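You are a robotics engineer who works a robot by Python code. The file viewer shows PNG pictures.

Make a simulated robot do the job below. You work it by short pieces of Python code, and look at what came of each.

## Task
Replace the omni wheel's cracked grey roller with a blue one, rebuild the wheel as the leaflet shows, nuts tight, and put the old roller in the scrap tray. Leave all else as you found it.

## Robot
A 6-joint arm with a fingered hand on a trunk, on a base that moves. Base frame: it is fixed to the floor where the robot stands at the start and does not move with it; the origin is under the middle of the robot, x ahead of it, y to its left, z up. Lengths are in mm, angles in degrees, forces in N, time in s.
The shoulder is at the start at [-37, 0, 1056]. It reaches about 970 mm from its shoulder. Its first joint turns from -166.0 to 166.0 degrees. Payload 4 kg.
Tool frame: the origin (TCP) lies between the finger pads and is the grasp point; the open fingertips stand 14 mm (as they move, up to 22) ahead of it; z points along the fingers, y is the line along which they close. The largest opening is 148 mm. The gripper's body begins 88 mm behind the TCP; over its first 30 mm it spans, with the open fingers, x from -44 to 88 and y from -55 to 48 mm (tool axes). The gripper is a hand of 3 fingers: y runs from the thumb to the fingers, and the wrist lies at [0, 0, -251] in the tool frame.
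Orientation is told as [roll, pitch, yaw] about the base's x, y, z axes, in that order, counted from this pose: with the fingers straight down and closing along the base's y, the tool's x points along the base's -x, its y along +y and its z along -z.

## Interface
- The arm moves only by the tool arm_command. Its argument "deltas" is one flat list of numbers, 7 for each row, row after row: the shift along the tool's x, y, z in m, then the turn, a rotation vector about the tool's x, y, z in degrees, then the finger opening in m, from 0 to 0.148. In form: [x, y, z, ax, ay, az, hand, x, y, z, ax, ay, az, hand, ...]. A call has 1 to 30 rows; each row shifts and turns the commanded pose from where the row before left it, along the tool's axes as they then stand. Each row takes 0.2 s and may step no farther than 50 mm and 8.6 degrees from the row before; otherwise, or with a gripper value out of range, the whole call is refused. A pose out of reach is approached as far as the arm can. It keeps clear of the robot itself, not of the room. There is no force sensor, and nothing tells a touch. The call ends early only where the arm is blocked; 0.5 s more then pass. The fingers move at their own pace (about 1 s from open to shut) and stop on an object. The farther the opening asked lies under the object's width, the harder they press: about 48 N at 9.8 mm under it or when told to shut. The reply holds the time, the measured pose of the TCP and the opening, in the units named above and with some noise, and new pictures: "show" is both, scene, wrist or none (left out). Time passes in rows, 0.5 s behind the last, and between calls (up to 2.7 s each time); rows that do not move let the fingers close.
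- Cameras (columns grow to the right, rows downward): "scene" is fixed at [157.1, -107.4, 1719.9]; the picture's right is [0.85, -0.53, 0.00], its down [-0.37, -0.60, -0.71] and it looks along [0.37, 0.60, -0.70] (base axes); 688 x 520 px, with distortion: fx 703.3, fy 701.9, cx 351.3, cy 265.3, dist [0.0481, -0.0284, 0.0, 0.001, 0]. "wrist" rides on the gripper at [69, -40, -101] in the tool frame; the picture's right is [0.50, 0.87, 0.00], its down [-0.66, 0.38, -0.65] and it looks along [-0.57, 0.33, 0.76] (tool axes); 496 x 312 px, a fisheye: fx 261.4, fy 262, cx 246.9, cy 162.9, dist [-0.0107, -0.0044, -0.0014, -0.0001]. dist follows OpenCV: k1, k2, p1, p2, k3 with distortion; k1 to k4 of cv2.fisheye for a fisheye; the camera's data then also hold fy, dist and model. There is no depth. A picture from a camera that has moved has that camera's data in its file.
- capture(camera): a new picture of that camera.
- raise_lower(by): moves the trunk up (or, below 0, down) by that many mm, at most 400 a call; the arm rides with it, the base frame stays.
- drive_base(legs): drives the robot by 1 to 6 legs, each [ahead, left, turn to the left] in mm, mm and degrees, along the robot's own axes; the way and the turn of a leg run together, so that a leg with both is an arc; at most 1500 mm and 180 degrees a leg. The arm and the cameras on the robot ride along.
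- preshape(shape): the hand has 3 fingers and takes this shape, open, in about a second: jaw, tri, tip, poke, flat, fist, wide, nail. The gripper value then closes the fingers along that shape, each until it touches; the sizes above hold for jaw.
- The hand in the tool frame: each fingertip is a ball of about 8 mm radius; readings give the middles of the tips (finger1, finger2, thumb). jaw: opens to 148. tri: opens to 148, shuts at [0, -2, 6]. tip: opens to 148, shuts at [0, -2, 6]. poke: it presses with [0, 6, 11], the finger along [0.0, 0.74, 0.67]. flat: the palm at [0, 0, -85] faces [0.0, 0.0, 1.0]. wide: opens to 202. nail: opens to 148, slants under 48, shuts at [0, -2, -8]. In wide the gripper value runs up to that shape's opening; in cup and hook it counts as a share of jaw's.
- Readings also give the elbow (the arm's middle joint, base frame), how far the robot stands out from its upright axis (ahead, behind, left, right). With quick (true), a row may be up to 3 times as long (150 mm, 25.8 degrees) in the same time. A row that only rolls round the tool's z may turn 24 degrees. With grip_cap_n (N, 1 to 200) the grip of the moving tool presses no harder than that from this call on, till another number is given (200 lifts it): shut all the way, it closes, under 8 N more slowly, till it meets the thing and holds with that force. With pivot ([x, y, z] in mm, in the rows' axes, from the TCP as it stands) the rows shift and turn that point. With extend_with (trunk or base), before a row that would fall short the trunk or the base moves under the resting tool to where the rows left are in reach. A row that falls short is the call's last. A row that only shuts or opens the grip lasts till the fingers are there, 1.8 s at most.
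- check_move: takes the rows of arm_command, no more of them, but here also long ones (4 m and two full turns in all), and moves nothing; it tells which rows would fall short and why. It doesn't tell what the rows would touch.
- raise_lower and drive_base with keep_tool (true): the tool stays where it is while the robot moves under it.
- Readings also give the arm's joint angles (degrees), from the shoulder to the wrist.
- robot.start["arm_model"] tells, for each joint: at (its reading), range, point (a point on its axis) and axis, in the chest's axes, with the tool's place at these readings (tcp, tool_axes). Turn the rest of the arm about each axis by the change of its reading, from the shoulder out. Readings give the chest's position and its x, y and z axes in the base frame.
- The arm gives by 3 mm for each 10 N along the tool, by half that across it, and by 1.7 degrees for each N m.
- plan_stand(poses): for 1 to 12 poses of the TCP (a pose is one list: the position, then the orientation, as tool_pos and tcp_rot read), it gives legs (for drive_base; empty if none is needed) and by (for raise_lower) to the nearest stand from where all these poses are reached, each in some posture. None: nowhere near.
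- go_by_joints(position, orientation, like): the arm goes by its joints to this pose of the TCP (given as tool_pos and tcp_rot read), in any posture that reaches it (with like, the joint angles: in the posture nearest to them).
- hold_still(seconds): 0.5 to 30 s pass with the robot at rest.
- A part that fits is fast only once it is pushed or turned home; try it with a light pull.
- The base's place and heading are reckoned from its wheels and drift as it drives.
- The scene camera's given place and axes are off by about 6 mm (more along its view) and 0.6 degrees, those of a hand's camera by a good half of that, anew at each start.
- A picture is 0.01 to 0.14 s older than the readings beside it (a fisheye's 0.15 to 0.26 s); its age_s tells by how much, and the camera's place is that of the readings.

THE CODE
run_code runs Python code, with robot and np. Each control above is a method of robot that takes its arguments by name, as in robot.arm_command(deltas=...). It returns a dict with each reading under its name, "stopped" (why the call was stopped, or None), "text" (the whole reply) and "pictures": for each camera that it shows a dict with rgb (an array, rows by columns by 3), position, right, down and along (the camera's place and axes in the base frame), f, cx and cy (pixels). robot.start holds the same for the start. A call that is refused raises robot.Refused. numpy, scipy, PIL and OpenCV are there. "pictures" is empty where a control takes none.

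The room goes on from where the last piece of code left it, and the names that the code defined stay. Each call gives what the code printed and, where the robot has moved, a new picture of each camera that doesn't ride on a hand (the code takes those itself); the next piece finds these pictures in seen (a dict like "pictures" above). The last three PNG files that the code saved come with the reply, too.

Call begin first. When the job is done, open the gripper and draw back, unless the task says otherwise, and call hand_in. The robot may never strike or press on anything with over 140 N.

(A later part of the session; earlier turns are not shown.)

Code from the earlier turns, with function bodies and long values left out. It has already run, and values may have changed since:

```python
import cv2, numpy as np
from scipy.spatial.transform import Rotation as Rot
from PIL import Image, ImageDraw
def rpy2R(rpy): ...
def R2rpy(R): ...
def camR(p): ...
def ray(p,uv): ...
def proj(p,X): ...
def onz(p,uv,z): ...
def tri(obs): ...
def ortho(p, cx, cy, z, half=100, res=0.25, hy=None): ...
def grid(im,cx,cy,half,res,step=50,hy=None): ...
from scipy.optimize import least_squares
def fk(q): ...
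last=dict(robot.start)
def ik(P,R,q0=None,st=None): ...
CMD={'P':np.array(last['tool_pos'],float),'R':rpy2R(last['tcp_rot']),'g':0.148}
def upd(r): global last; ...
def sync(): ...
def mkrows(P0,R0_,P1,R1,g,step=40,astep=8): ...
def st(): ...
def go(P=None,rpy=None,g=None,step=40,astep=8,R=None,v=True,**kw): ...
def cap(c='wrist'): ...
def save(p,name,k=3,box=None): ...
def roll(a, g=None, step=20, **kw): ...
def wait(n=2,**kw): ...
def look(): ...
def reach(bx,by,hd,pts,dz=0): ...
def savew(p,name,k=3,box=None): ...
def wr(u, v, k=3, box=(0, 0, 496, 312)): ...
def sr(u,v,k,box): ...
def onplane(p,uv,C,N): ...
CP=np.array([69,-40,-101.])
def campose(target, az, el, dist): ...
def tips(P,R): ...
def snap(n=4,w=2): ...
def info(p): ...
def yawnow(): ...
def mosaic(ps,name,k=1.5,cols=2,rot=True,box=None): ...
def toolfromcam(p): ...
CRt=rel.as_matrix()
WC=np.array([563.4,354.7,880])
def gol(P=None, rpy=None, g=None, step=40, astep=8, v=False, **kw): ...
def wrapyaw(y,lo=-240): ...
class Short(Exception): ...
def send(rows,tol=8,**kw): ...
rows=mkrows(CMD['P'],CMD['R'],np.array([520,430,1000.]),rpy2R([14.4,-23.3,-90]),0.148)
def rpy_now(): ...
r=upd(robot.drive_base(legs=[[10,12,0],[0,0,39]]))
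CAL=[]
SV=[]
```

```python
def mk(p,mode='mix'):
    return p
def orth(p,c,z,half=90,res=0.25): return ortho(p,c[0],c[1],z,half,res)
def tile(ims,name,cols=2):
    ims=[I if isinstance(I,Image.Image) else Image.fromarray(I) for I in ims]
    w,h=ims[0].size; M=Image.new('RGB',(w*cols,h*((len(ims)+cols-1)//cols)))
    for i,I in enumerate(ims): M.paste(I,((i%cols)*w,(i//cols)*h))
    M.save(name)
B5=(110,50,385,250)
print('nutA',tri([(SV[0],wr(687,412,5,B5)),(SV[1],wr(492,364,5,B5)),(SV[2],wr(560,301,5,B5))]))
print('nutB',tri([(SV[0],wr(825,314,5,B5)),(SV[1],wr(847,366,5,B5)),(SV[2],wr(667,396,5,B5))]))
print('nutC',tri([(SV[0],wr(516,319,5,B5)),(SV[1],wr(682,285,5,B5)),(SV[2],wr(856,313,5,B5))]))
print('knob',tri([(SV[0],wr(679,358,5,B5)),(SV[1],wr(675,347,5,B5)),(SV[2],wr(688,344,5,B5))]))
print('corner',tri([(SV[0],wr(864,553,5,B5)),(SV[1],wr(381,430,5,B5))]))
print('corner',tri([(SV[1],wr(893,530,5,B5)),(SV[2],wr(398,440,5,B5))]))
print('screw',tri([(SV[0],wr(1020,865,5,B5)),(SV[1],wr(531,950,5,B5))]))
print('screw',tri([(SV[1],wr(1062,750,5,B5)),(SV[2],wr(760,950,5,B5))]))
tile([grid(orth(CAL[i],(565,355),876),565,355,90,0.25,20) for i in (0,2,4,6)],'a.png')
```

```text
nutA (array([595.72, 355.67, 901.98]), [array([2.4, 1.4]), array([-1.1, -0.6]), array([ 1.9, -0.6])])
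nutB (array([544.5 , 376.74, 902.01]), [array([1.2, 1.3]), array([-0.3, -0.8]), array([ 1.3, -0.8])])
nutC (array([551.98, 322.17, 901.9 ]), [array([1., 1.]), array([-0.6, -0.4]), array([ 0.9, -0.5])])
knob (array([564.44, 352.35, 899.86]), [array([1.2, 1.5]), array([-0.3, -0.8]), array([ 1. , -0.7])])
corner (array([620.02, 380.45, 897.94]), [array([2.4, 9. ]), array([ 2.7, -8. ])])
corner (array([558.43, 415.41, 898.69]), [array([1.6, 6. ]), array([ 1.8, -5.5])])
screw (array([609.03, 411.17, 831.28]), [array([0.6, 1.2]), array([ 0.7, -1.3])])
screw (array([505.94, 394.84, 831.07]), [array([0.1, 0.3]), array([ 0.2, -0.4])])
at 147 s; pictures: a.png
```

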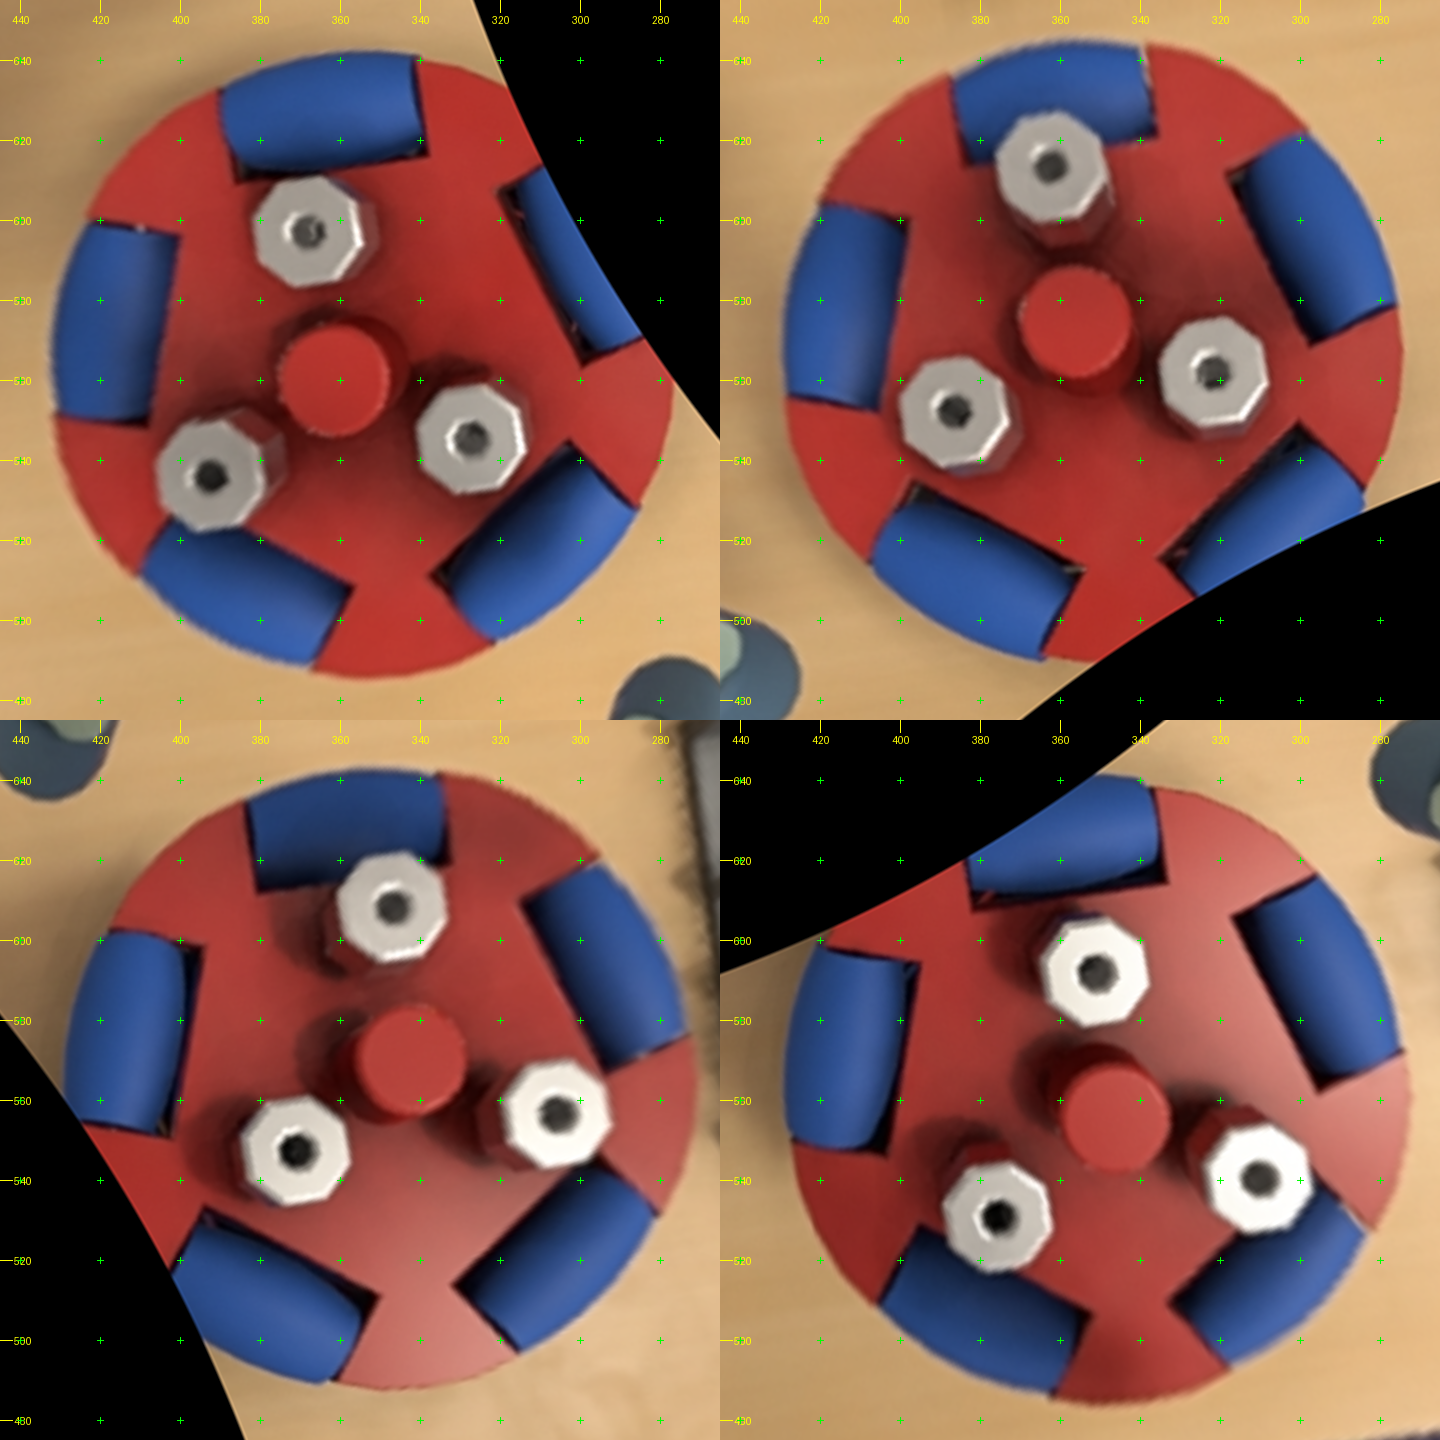

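```python
import time
from scipy.ndimage import map_coordinates, gaussian_filter
HE=np.zeros(6)  # mount correction in tool axes: mm, deg
def basepose(p):
    Pc,Rc=toolfromcam(p)
    P=(Pc+p['tP'])/2; R=Rot.from_matrix([Rc,p['tR']]).mean().as_matrix()
    return P,R
def withpose(p,P,R,he=None):
    he=HE if he is None else he
    q=dict(p); Rc=R@Rot.from_rotvec(np.radians(he[3:])).as_matrix()@CRt
    q['position']=P+R@(CP+he[:3]); q['right'],q['down'],q['along']=Rc.T; q['P']=P; q['R']=R
    return q
def adj(p,d,he=None):
    P,R=p['bp']; return withpose(p,P+d[:3],Rot.from_rotvec(np.radians(d[3:])).as_matrix()@R,he)
def seg(a,b,n,m=0.12):
    a=np.array(a,float);b=np.array(b,float); t=np.linspace(m,1-m,n)[:,None]
    return np.c_[a+(b-a)*t,np.tile((b-a)/np.linalg.norm(b-a),(n,1))]
def arc(c,r,a0=0,a1=360,n=16):
    t=np.radians(np.linspace(a0,a1,n,endpoint=False)+(a1-a0)/n/2)
    return np.c_[c[0]+r*np.cos(t),c[1]+r*np.sin(t),np.full(n,c[2]),-np.sin(t),np.cos(t),np.zeros(n)]
def pol(a): return np.array([np.cos(np.radians(a)),np.sin(np.radians(a)),0])
def octa(c,af,ph,n=3):
    r=af/2/np.cos(np.pi/8); return np.vstack([seg(c+r*pol(ph+22.5+45*k),c+r*pol(ph+67.5+45*k),n,0.25) for k in range(8)])
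def search(p,E,rad=2.5):
    uv=np.atleast_2d(proj(p,E[:,:3])); t=np.atleast_2d(proj(p,E[:,:3]+0.3*E[:,3:]))-uv; t/=np.linalg.norm(t,axis=1)[:,None]+1e-9
    nr=np.c_[-t[:,1],t[:,0]]; s=np.arange(-rad-0.5,rad+0.51,0.125)
    im=p['rgb'].astype(float)
    pr=0
    for o in (-0.7,0,0.7):
        xy=uv[:,None,:]+nr[:,None,:]*s[None,:,None]+t[:,None,:]*o
        pr=pr+np.stack([map_coordinates(im[...,c],[xy[...,1],xy[...,0]],order=3,mode='nearest') for c in range(3)],-1)/3
    g=np.linalg.norm(pr[:,8:]-pr[:,:-8],axis=-1); ss=s[4:-4]
    k=np.argmax(g*np.exp(-0.5*(ss/(rad*1.2))**2),1); gm=g[np.arange(len(k)),k]
    ok=(k>0)&(k<len(ss)-1)&(uv[:,0]>3)&(uv[:,0]<492)&(uv[:,1]>3)&(uv[:,1]<308)
    return uv+nr*ss[k][:,None],nr,np.clip((gm-8)/30,0,1)*ok
def wheel(m):
    c=np.array([m[0],m[1],m[2]]); ph,a,b,Rr=m[3:7]; E=[]
    for k in range(5):
        u=pol(ph+72*k); v=pol(ph+72*k+90); h=np.sqrt(Rr**2-b**2); al=np.degrees(np.arcsin(b/Rr))
        E+= [seg(c+a*u-b*v,c+a*u+b*v,8),seg(c+a*u-b*v,c+h*u-b*v,4),seg(c+a*u+b*v,c+h*u+b*v,4)]
    zn,rs,ps,af,rh,zk,rk=m[7:14]
    for k in range(3):
        cn=np.r_[c[:2],zn]+rs*pol(ps+120*k)+np.r_[m[17+2*k:19+2*k],0]; E+=[octa(cn,af,m[14+k]),arc(cn,rh,n=10)]
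    E+=[arc(np.r_[c[:2],zk],rk,n=20)]
    return np.vstack(E)
VW=CAL+SV
for p in VW: p['bp']=basepose(p)
m=np.array([563.5,352,883,8,47,23,74, 900,32,8,22,3.3,898,12, 8,0,0, 0,0,0,0,0,0.])
def draw(p,E,k=4,box=None,rot=True,col=(0,255,0),I=None):
    box=box or (0,0,496,312)
    if I is None:
        I=Image.fromarray(p['rgb']).crop(box); I=I.resize((int(I.width*k),int(I.height*k)),Image.BICUBIC)
        if rot: I=I.rotate(180)
    d=ImageDraw.Draw(I)
    for u,v in np.atleast_2d(proj(p,np.atleast_2d(E)[:,:3])):
        x,y=((box[2]-u-0.5)*k,(box[3]-v-0.5)*k) if rot else ((u+0.5-box[0])*k,(v+0.5-box[1])*k)
        d.ellipse([x-1.2,y-1.2,x+1.2,y+1.2],fill=col)
    return I
tile([draw(adj(VW[i],np.zeros(6)),wheel(m),3,(130,0,370,200)) for i in (0,3,6,9)],'a.png')
```

```text
at 147 s; pictures: a.png
```

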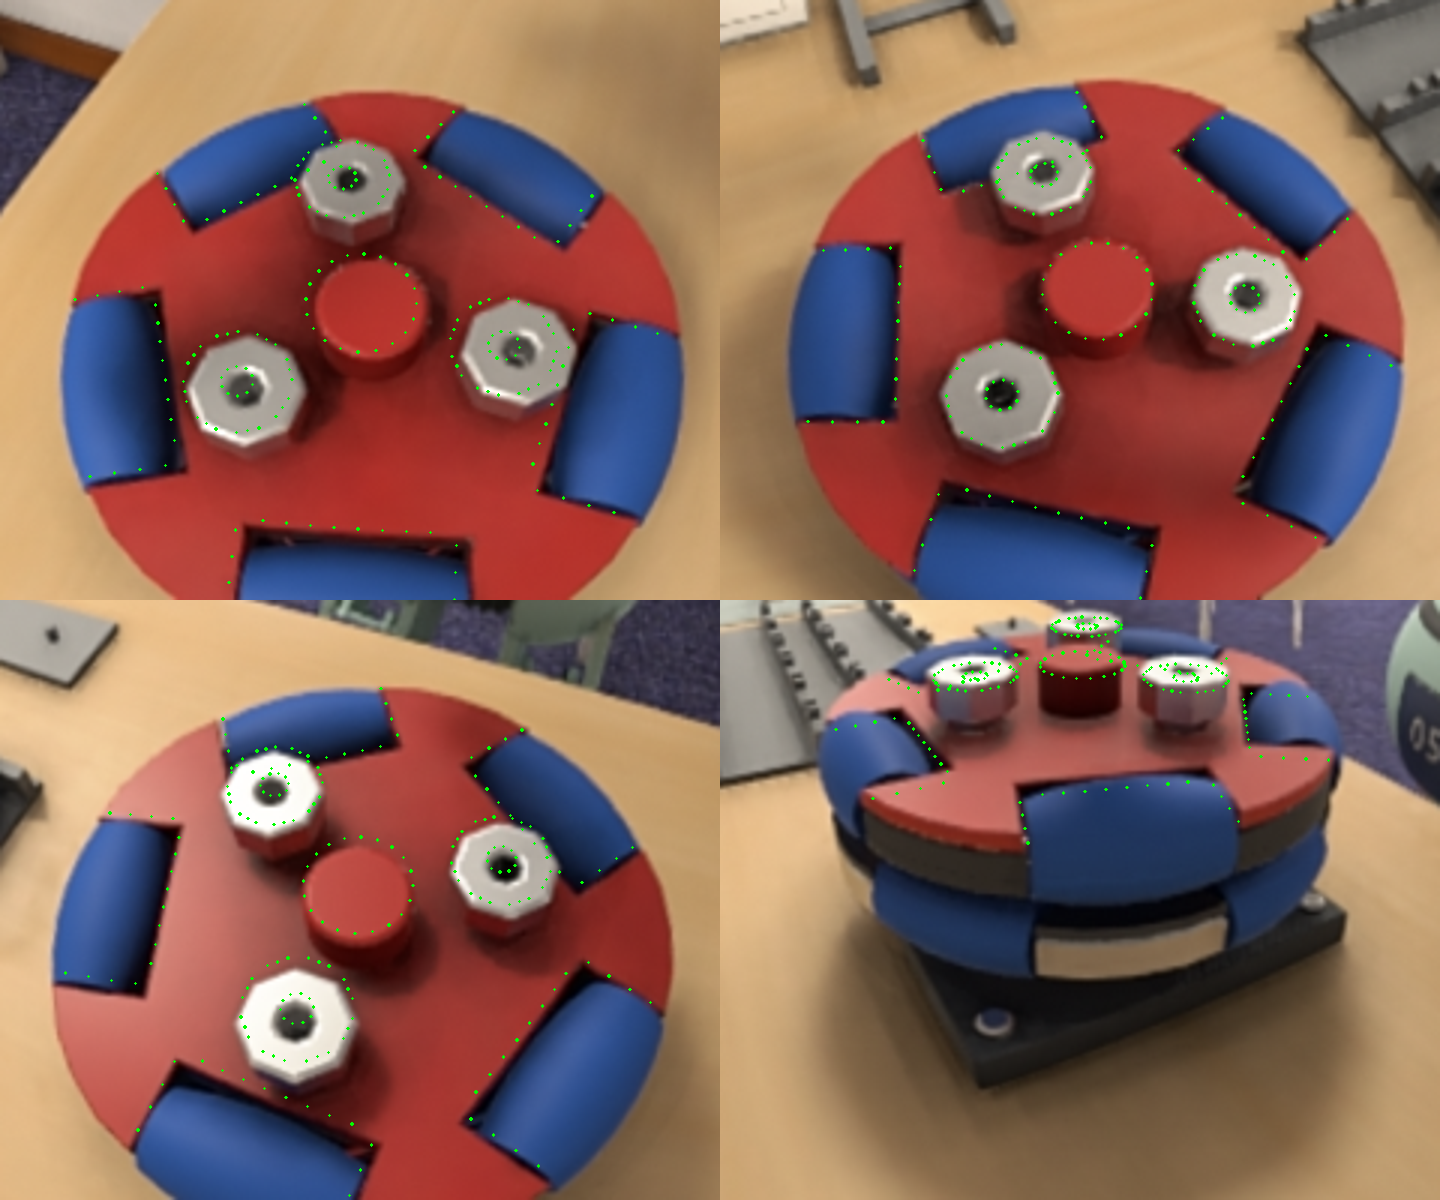

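```python
def darkspot(p,uv,r=6):
    im=p['rgb'].astype(float).max(-1); g=gaussian_filter(im,1.5)
    u,v=np.round(uv).astype(int); sub=g[v-r:v+r+1,u-r:u+r+1]; k=np.unravel_index(sub.argmin(),sub.shape)
    u,v=u-r+k[1],v-r+k[0]; sub=im[v-7:v+8,u-7:u+8]; w=np.clip(np.percentile(sub,75)*0.7-sub,0,30); yy,xx=np.mgrid[-7:8,-7:8]
    return np.array([u+(w*xx).sum()/w.sum(),v+(w*yy).sum()/w.sum()])
nuts0=[np.r_[m[:2],900]+32*pol(8+120*k) for k in range(3)]
OB=[[darkspot(p,proj(adj(p,np.zeros(6)),n)) for n in nuts0] for p in CAL]
OB+=[[wr(687,412,5,B5),wr(825,314,5,B5),wr(516,319,5,B5)],[wr(492,364,5,B5),wr(847,366,5,B5),wr(682,285,5,B5)],[wr(560,301,5,B5),wr(667,396,5,B5),wr(856,313,5,B5)]]
VW=CAL+SV[:3]
SIG=np.array([.5,.5,.5,.07,.07,.07]); HS=np.array([3,3,3,.4,.4,.4])
def f(x):
    he=x[:6]; N=x[6:15].reshape(3,3); D=x[15:].reshape(-1,6); r=[he/HS,(D/SIG).ravel()]
    for p,o,d in zip(VW,OB,D): r.append(((proj(adj(p,d,he),N)-np.array(o))/0.4).ravel())
    return np.concatenate(r)
s=least_squares(f,np.r_[np.zeros(6),np.ravel(nuts0),np.zeros(6*len(VW))],loss='soft_l1'); print(s.x[:6],s.x[6:15].reshape(3,3),s.x[15:].reshape(-1,6),s.cost)
he=s.x[:6]; D=s.x[15:].reshape(-1,6); N=s.x[6:15].reshape(3,3)
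m[:2]=N.mean(0)[:2]; m[7]=N[:,2].mean(); m[12]=m[7]-2; m[2]=m[7]-18
def fitall(model,m,VW,he,D,rads=(3,2,1.5,1.5),mprior=None,fixhe=False,sig=1.0):
    nm=len(m)
    for rad in rads:
        T=[search(adj(p,d,he),model(m),rad) for p,d in zip(VW,D)]
        def f(x):
            h=x[:6]; mm=x[6:6+nm]; DD=x[6+nm:].reshape(-1,6); E=model(mm)[:,:3]
            r=[(h-he)*1e3 if fixhe else h/HS,(DD/SIG).ravel()]
            if mprior: r.append(mprior(mm))
            for p,d,(t,nr,w) in zip(VW,DD,T):
                e=((proj(adj(p,d,h),E)-t)*nr).sum(1); r.append(w*np.sign(e)*np.sqrt(np.log1p((e/0.6)**2))*0.6/sig)
            return np.concatenate(r)
        s=least_squares(f,np.r_[he,m,D.ravel()],x_scale=1.0,max_nfev=12); he=s.x[:6]; m=s.x[6:6+nm]; D=s.x[6+nm:].reshape(-1,6)
    return m,he,D,s
m,he,D,s=fitall(wheel,m,VW,he,D,mprior=lambda mm: mm[17:]/0.5)
print(m,he,D,s.cost,sep='\n')
tile([draw(adj(VW[i],D[i],he),wheel(m),3,(130,0,370,200)) for i in (0,3,6,9)],'a.png')
```

```text
[-2.53  1.06 -0.65 -0.3  -0.08 -0.28] [[596.8  356.89 905.28]
 [545.65 376.9  905.29]
 [553.79 322.57 905.24]] [[ 0.23 -0.27 -0.1  -0.01 -0.    0.  ]
 [ 0.07 -0.13 -0.03 -0.   -0.    0.  ]
 [ 0.05  0.06  0.03  0.    0.   -0.01]
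 [ 0.16  0.1   0.07  0.   -0.    0.  ]
 [-0.21 -0.04 -0.25  0.    0.   -0.  ]
 [ 0.01 -0.09  0.12 -0.   -0.   -0.01]
 [ 0.28 -0.02  0.01 -0.   -0.    0.  ]
 [-0.87  0.21  0.    0.    0.   -0.01]
 [-0.07 -0.09  0.72  0.    0.01  0.  ]
 [-0.07  0.1  -0.34  0.    0.    0.  ]
 [ 0.03  0.15 -0.01 -0.    0.    0.01]] 9.885840031324452
[565.57 352.3  888.51   8.56  45.77  23.1  -71.   903.99  31.85   8.57  22.11   3.45 902.15  11.85   9.35   9.21   9.03   0.05   0.17   0.03   0.13   0.
   0.17]
[-2.56  1.03 -0.29 -0.27  0.07 -0.24]
[[ 0.34 -0.14 -0.26 -0.   -0.02  0.03]
 [ 0.06 -0.23  0.24  0.    0.   -0.  ]
 [ 0.11  0.11  0.03  0.   -0.   -0.01]
 [ 0.24  0.17 -0.07  0.01 -0.01 -0.01]
 [-0.33 -0.03 -0.22  0.01  0.   -0.  ]
 [-0.06 -0.16  0.14  0.   -0.   -0.02]
 [ 0.36  0.04  0.15  0.01 -0.01  0.02]
 [-0.56  0.26  0.18  0.01  0.01 -0.01]
 [-0.38 -0.32  0.46 -0.01  0.01  0.01]
 [ 0.24  0.36 -0.62  0.    0.    0.01]
 [-0.01 -0.05 -0.02 -0.    0.01  0.  ]]
75.2734852520107
at 147 s; pictures: a.png
```

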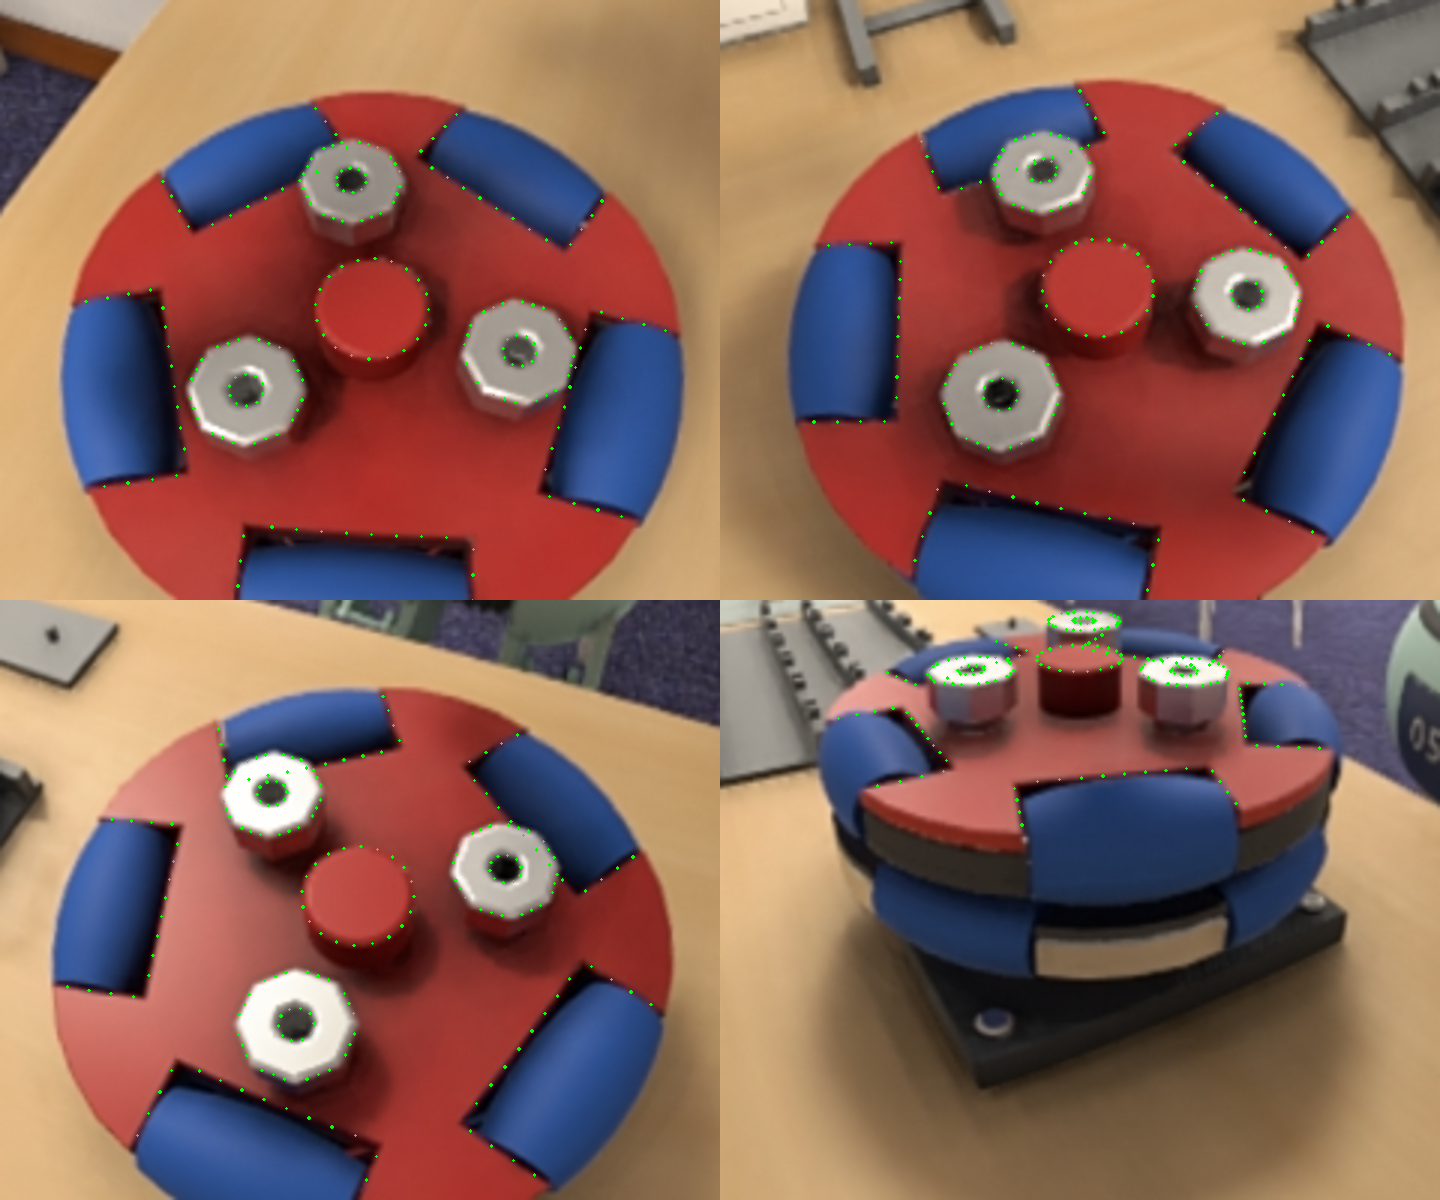

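```python
HE=he.copy(); WM=m.copy(); WC=np.array([m[0],m[1],0]); PH=8.6
VA=[adj(p,d) for p,d in zip(VW,D)]
def fix(p):
    p['bp']=basepose(p); return adj(p,np.zeros(6))
def vplane(p,o,u,hw,z0,z1,res=0.1):
    # vertical plane through o, horizontal axis u
    ss=np.arange(-hw,hw,res); zs=np.arange(z1,z0,-res); S,Z=np.meshgrid(ss,zs)
    X=np.c_[o[0]+u[0]*S.ravel(),o[1]+u[1]*S.ravel(),Z.ravel()]
    uv=proj(p,X).reshape(S.shape+(2,)).astype(np.float32)
    I=Image.fromarray(cv2.remap(p['rgb'],uv[...,0],uv[...,1],cv2.INTER_CUBIC)); d=ImageDraw.Draw(I)
    for z in np.arange(np.ceil(z0/5)*5,z1,5):
        v=(z1-z)/res; d.text((2,v-5),'%d'%z,fill=(255,255,0))
        for s_ in np.arange(np.ceil(-hw/10)*10,hw,10):
            x=(s_+hw)/res; d.line([(x-3,v),(x+3,v)],fill=(0,255,0)); d.line([(x,v-2),(x,v+2)],fill=(0,255,0))
    for s_ in np.arange(np.ceil(-hw/10)*10,hw,10): d.text(((s_+hw)/res-5,2),'%d'%s_,fill=(255,255,0))
    return I
p=VA[8]
tile([vplane(p,WC+71*pol(PH),pol(PH+90),35,830,910),vplane(p,WC+43*pol(PH),pol(PH+90),35,830,910)],'a.png')
print(tri([(VA[8],wr(1020,865,5,B5)),(VA[9],wr(531,950,5,B5))]),tri([(VA[9],wr(1062,750,5,B5)),(VA[10],wr(760,950,5,B5))]))
print('base corner bottom',tri([(VA[9],wr(1117,812,5,B5)),(VA[10],wr(790,1000,5,B5))]))
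gol([565,355,1000],[0,0,-60]); go(g=22,v=False); pf=fix(snap()); print(last['fingertips'])
def sphere_outline(p,c,r,n=30):
    d=c-p['position']; L=np.linalg.norm(d); d/=L; a=np.cross(d,[0,0,1.]); a/=np.linalg.norm(a); b=np.cross(d,a); t=np.linspace(0,2*np.pi,n,endpoint=False)
    return c+r/np.sqrt(1-(r/L)**2)*(np.outer(np.cos(t),a)+np.outer(np.sin(t),b))
E=np.vstack([sphere_outline(pf,pf['P']+pf['R']@np.array([19*np.cos(a),19*np.sin(a),6]),8) for a in np.radians([30,150,270])])
draw(pf,E,4,(70,60,425,260)).save('b.png')
```

```text
(array([608.55, 410.31, 833.76]), [array([0.1, 0.2]), array([ 0.1, -0.2])]) (array([507.97, 395.31, 833.75]), [array([0., 0.]), array([ 0., -0.])])
base corner bottom (array([500.1 , 400.3 , 825.97]), [array([2.3, 4.8]), array([ 3.1, -6. ])])
[[15.8, 8.8, 6.2], [-16.4, 9.0, 5.9], [0.0, -20.3, 6.5]]
at 153 s; pictures: scene, a.png, b.png
```

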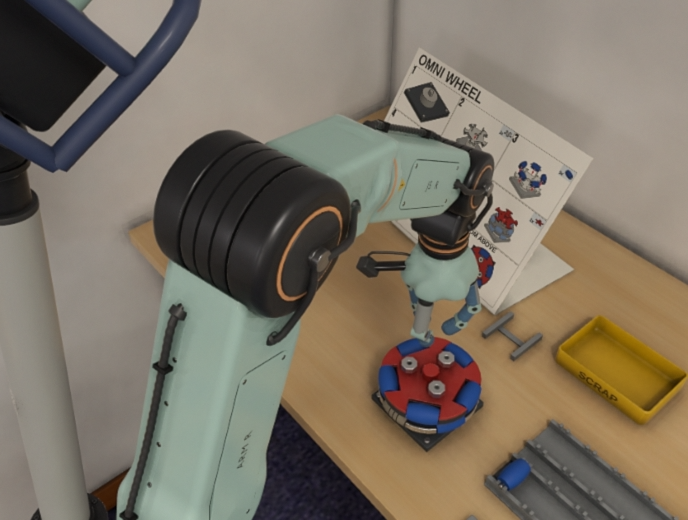

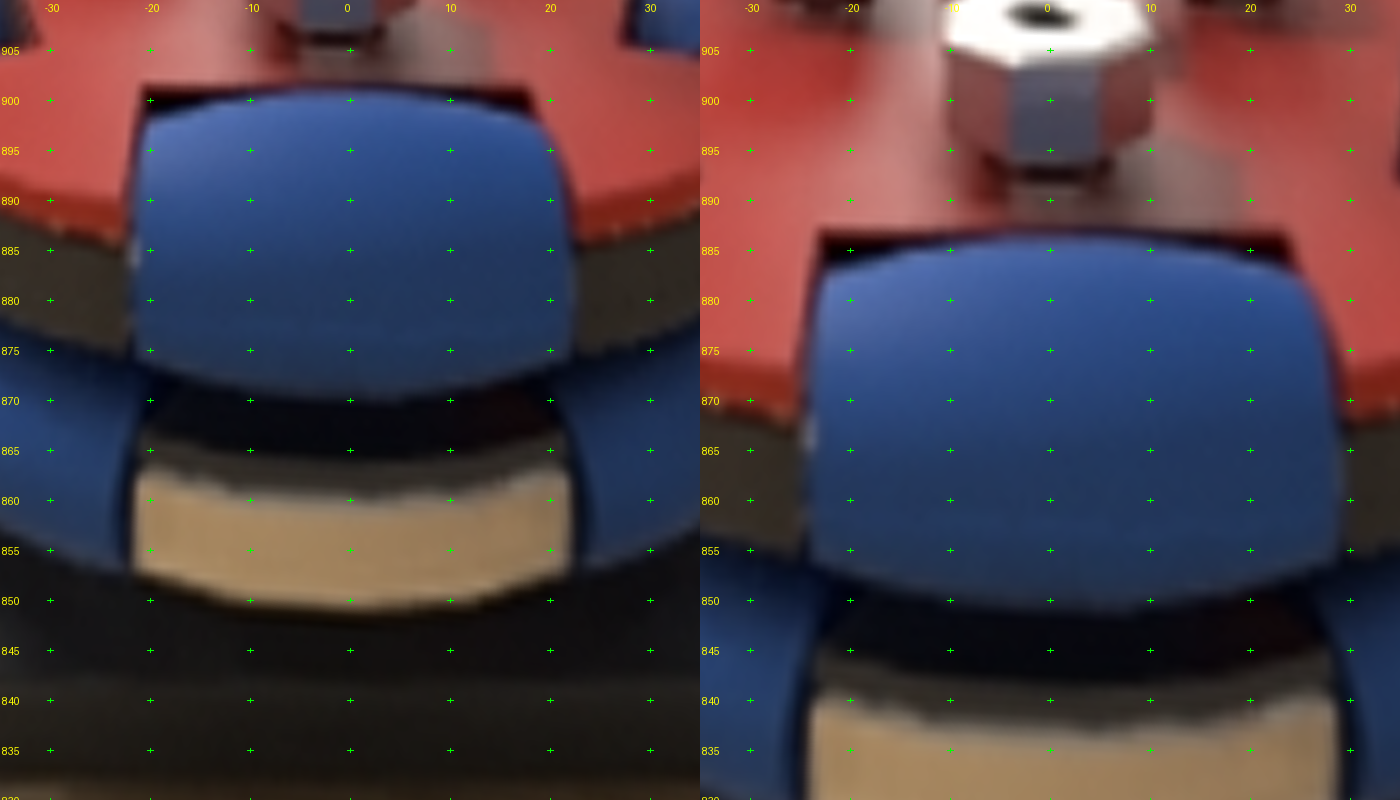

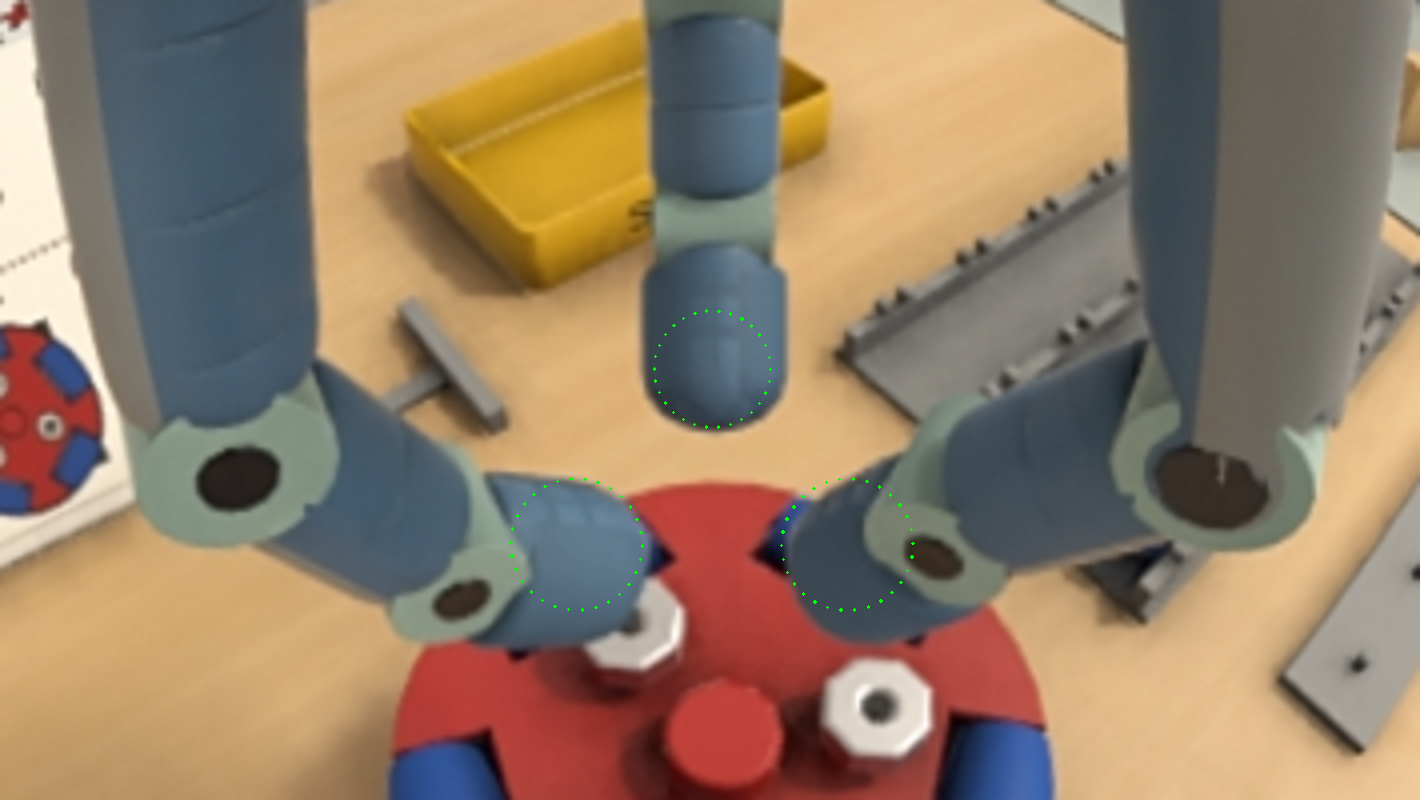

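```python
dP=np.mean([p['P']-p['cP'] for p in VA[:8]],0); dR=Rot.from_matrix([p['R']@p['cR'].T for p in VA[:8]]).mean()
print(dP,np.degrees(dR.as_rotvec()), np.std([p['P']-p['cP'] for p in VA[:8]],0))
CMD['P']=CMD['P']+dP
NUT=[np.r_[WC[:2],904.5]+32*pol(PH+120*k) for k in range(3)]; print(NUT)
def shot(n=3,w=2): return fix(snap(n,w))
def pinfo(p): print('P',p['P'],R2rpy(p['R']),'err',p['P']-p['cP'],'w',p['w'],'tips',last['fingertips'])
gol(np.r_[NUT[0][:2],930],[0,0,-21.4],g=32); p=shot(); pinfo(p); I1=draw(p,wheel(WM),4,(130,40,370,230))
gol(np.r_[NUT[0][:2],907],step=8); p=shot(); pinfo(p); I2=draw(p,wheel(WM),4,(130,40,370,230))
tile([I1,I2],'a.png',1)
```

```text
[-1.02 -0.19 -0.66] [-0.15  0.06 -0.04] [0.28 0.19 0.5 ]
[array([597.21, 357.09, 904.5 ]), array([545.61, 377.31, 904.5 ]), array([553.9 , 322.51, 904.5 ])]
P [597.57 356.84 930.79] [ -0.19   0.13 -21.73] err [ 0.35 -0.25  0.79] w 33.0 tips [[20.5, 12.0, 6.0], [-19.9, 11.6, 3.9], [0.5, -23.5, 6.1]]
P [597.52 356.71 907.33] [ -0.19   0.1  -21.74] err [ 0.3  -0.37  0.33] w 32.6 tips [[20.5, 12.0, 6.0], [-19.7, 12.1, 6.6], [0.5, -23.5, 6.1]]
at 157 s; pictures: scene, a.png
```

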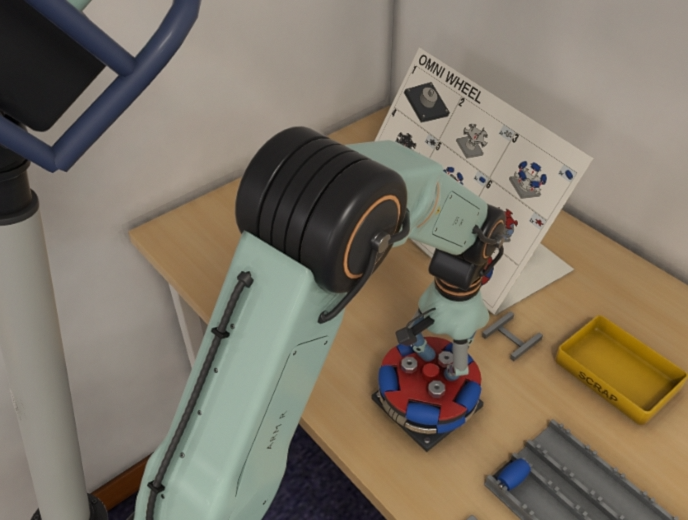

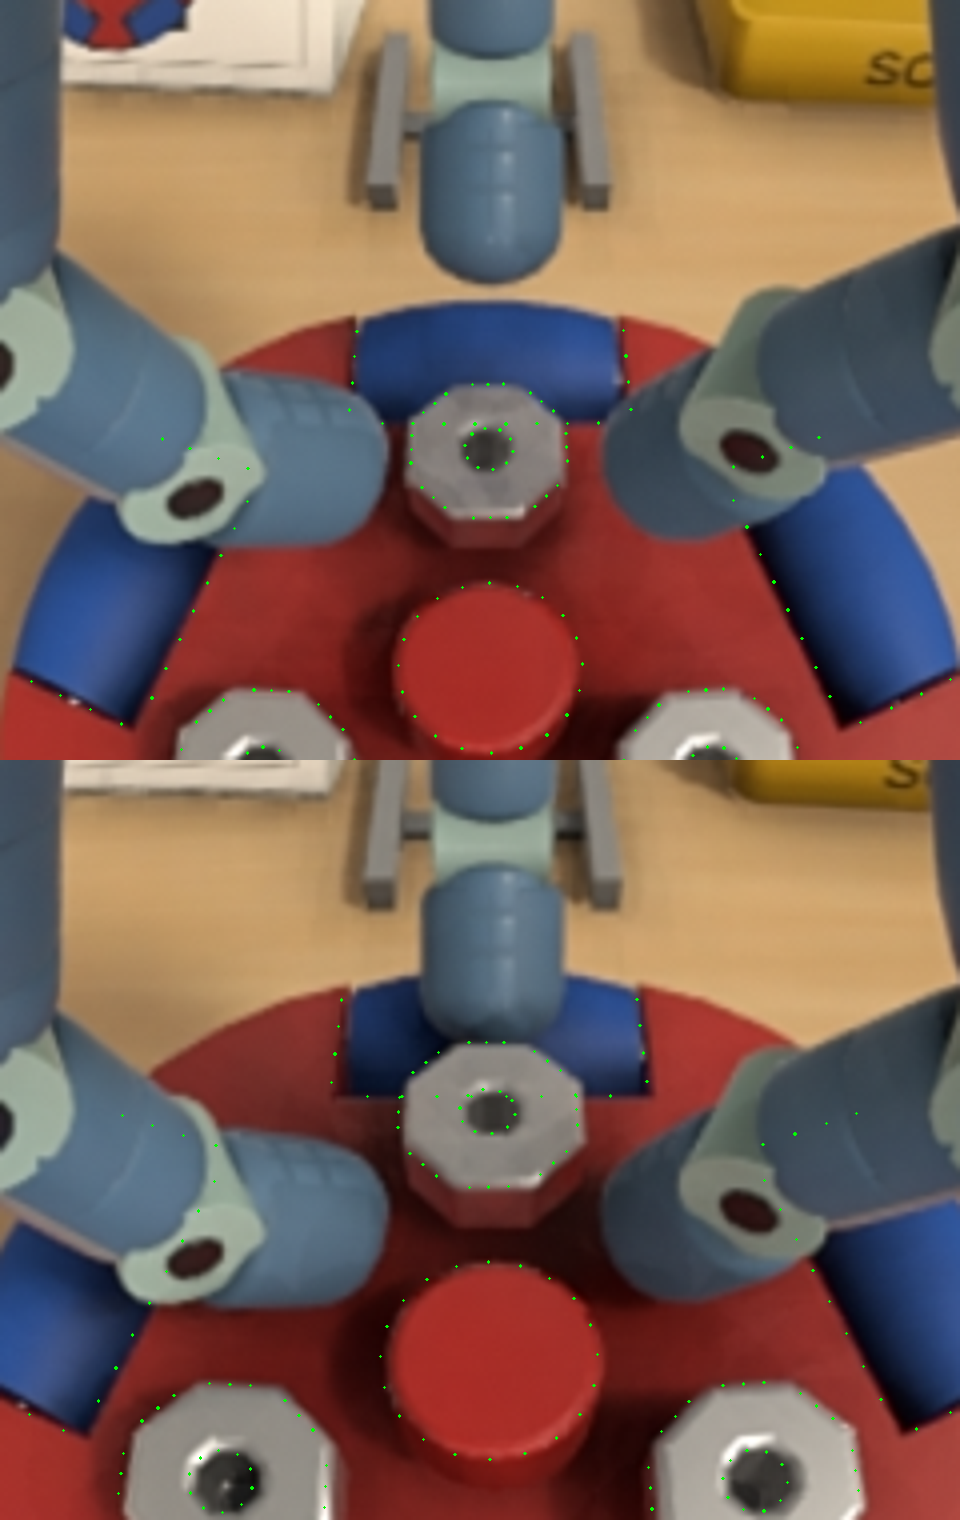

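```python
def plate_edges(m=None,knob=True):
    m=WM if m is None else m
    E=wheel(m); return np.vstack([E[:80],E[-20:]]) if knob else E[:80]
def register(p,E,rads=(2.5,1.5),sig=None):
    d=np.zeros(6); sig=SIG if sig is None else sig
    for rad in rads:
        t,nr,w=search(adj(p,d),E,rad)
        def f(x):
            e=((proj(adj(p,x),E[:,:3])-t)*nr).sum(1); return np.r_[x/sig,w*np.sign(e)*np.sqrt(np.log1p((e/0.6)**2))*0.6/0.6]
        d=least_squares(f,d).x
    q=adj(p,d); q['d']=d; return q
def grad_score(p,E):
    uv=proj(p,E[:,:3]); t=proj(p,E[:,:3]+0.3*E[:,3:])-uv; t/=np.linalg.norm(t,axis=1)[:,None]; nr=np.c_[-t[:,1],t[:,0]]
    im=p.setdefault('f32',p['rgb'].astype(np.float32))
    a=(uv+0.8*nr).astype(np.float32); b=(uv-0.8*nr).astype(np.float32)
    A=cv2.remap(im,a[None,:,0],a[None,:,1],cv2.INTER_LINEAR)[0]; B=cv2.remap(im,b[None,:,0],b[None,:,1],cv2.INTER_LINEAR)[0]
    return np.sqrt(np.linalg.norm(A-B,axis=1)).mean()
def nutfit(p,c,zr=(-2,6)):
    best=max((grad_score(p,np.vstack([octa(np.r_[c[:2],z],22.1,ph,4),arc(np.r_[c[:2],z],3.45,n=10)])),z,ph) for z in np.arange(c[2]+zr[0],c[2]+zr[1],0.25) for ph in np.arange(0,45,1.5))
    return best
def grip(g,n=1,**kw):
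    return send([[0,0,0,0,0,0,g/1000]]*n,**kw)
p=register(p,plate_edges()); print(p['d'],nutfit(p,NUT[0]))
roll(-15,step=8); grip(10,2,grip_cap_n=45); p1=shot(2,1); pinfo(p1)
roll(30,step=6); p2=shot(2,1); pinfo(p2)
grip(31); roll(-15,step=8); p3=register(shot(),plate_edges()); pinfo(p3); print(p3['d'],nutfit(p3,NUT[0]))
NB=(150,50,350,200)
mosaic([p1,p2,p3],'a.png',3.5,2,box=NB)
```

```text
[-0.21  0.52  0.43 -0.    0.02 -0.02] (np.float32(9.563056), np.float64(903.75), np.float64(6.0))
P [597.59 357.09 906.89] [ -0.22   0.06 -36.49] err [ 0.38  0.   -0.11] w 24.2 tips [[12.4, 7.4, 3.2], [-12.9, 8.9, 3.4], [-0.2, -15.4, 3.7]]
P [596.84 358.14 906.78] [-0.22 -0.05 -6.42] err [-0.37  1.05 -0.22] w 22.5 tips [[9.9, 5.6, 2.2], [-9.4, 6.0, 1.1], [-0.1, -13.9, 2.8]]
P [596.81 358.8  907.24] [ -0.21   0.02 -21.3 ] err [-0.4   1.71  0.24] w 28.9 tips [[12.3, 8.7, 3.2], [-11.7, 9.6, 2.9], [0.5, -16.5, 3.4]]
[-0.7   0.1   0.16 -0.02  0.01  0.08] (np.float32(6.368847), np.float64(904.0), np.float64(28.5))
at 165 s; pictures: scene, a.png
```

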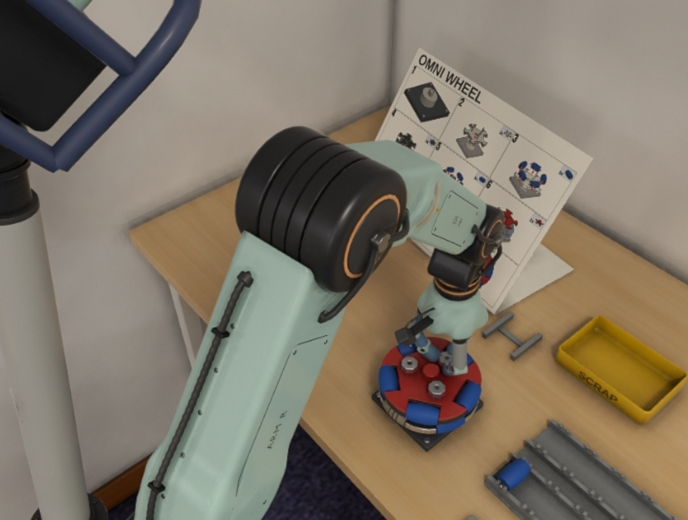

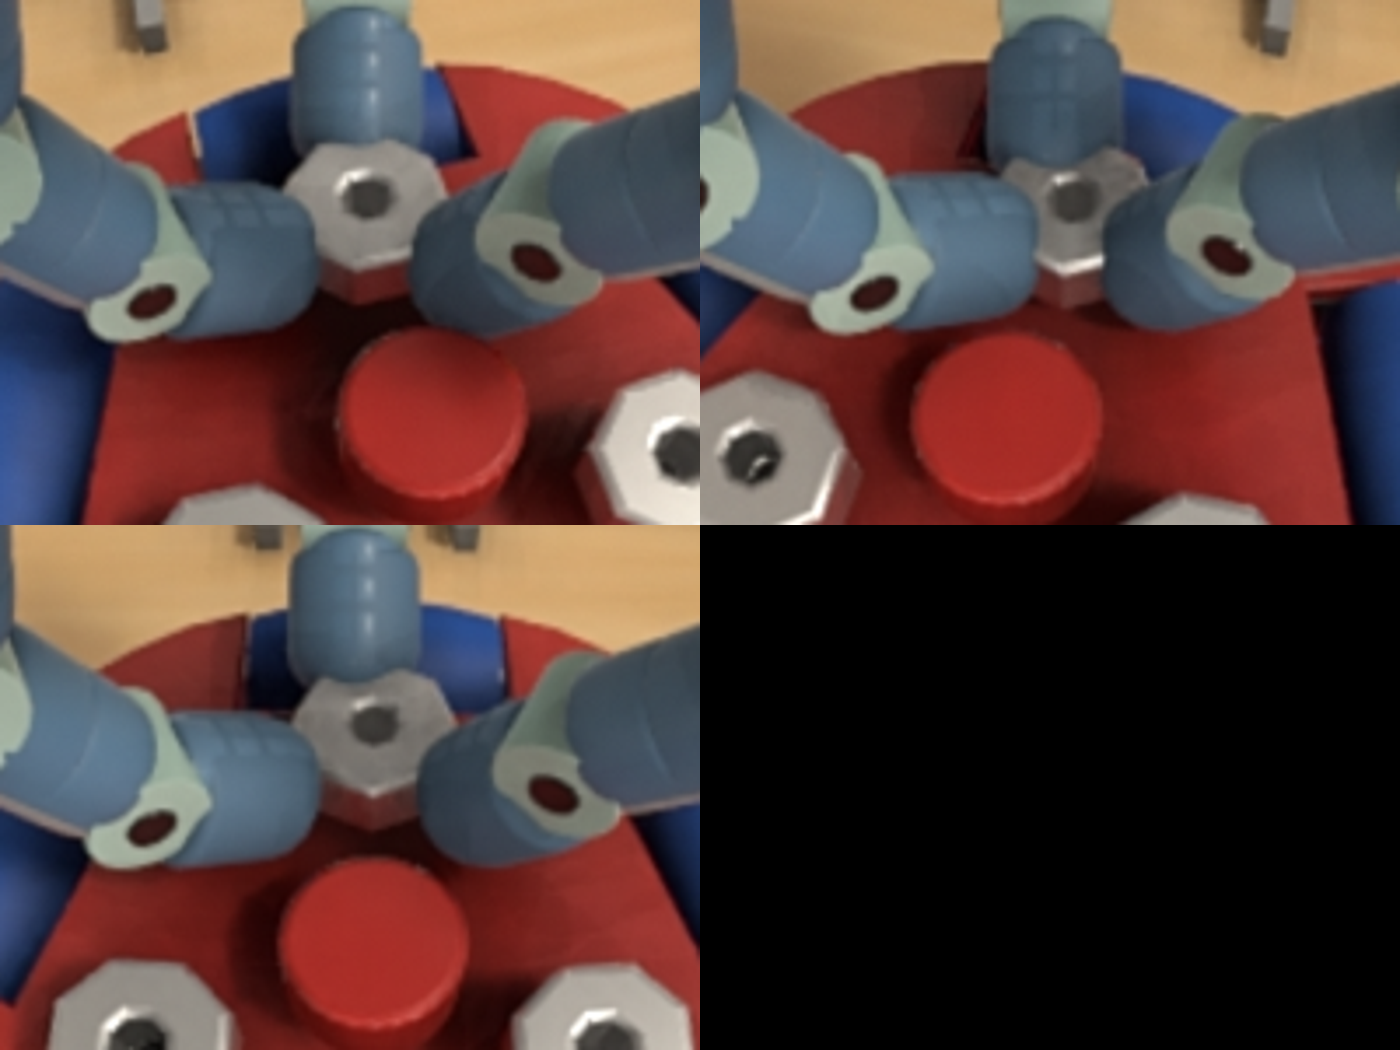

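```python
def tipE(p,T): return np.vstack([sphere_outline(p,p['P']+p['R']@np.array(t),8) for t in T]+[p['P']+np.array(T)@p['R'].T])
T1=[[12.4, 7.4, 3.2], [-12.9, 8.9, 3.4], [-0.2, -15.4, 3.7]]; T2=[[9.9, 5.6, 2.2], [-9.4, 6.0, 1.1], [-0.1, -13.9, 2.8]]
wait(5); p4=shot(); pinfo(p4); print(last['text'])
tile([draw(p1,tipE(p1,T1),5,(180,90,320,200)),draw(p2,tipE(p2,T2),5,(180,90,320,200)),draw(p4,tipE(p4,last['fingertips']),5,(180,90,320,200))],'a.png')
mosaic([p,p1,p2,p4],'b.png',1.5)
```

```text
P [597.36 358.71 906.93] [ -0.18   0.02 -21.38] err [ 0.15  1.62 -0.07] w 28.1 tips [[12.3, 8.7, 3.2], [-13.7, 8.4, 2.7], [0.2, -14.9, 2.1]]
time: 166.2
tool_pos: [597.8, 358.4, 907.3]
tcp_rot: [-0.2, 0.1, -21.4]
grip_width: 28.1
shape: jaw
fingertips: [[12.3, 8.7, 3.2], [-13.7, 8.4, 2.7], [0.2, -14.9, 2.1]]
joint angles: [-16.2, 16.3, 0.0, 109.1, -4.2, 45.1, -45.1]
elbow: [347.1, 252.9, 1376.0]
joints allow a turn about the tool's z of: [210.0, -120.0]
trunk travel left (down, up): [-208.0, 109.0]
robot x, y, heading: [194.4, 202.7, 4.6]
stands out: [477.0, 307.0, 338.0, 260.0]
chest position: [126.7, 197.0, 1061.6]
chest axes: [[0.9813, 0.0783, -0.176], [-0.0796, 0.9968, 0.0001], [0.1755, 0.0139, 0.9844]]
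at 166 s; pictures: scene, a.png, b.png
```

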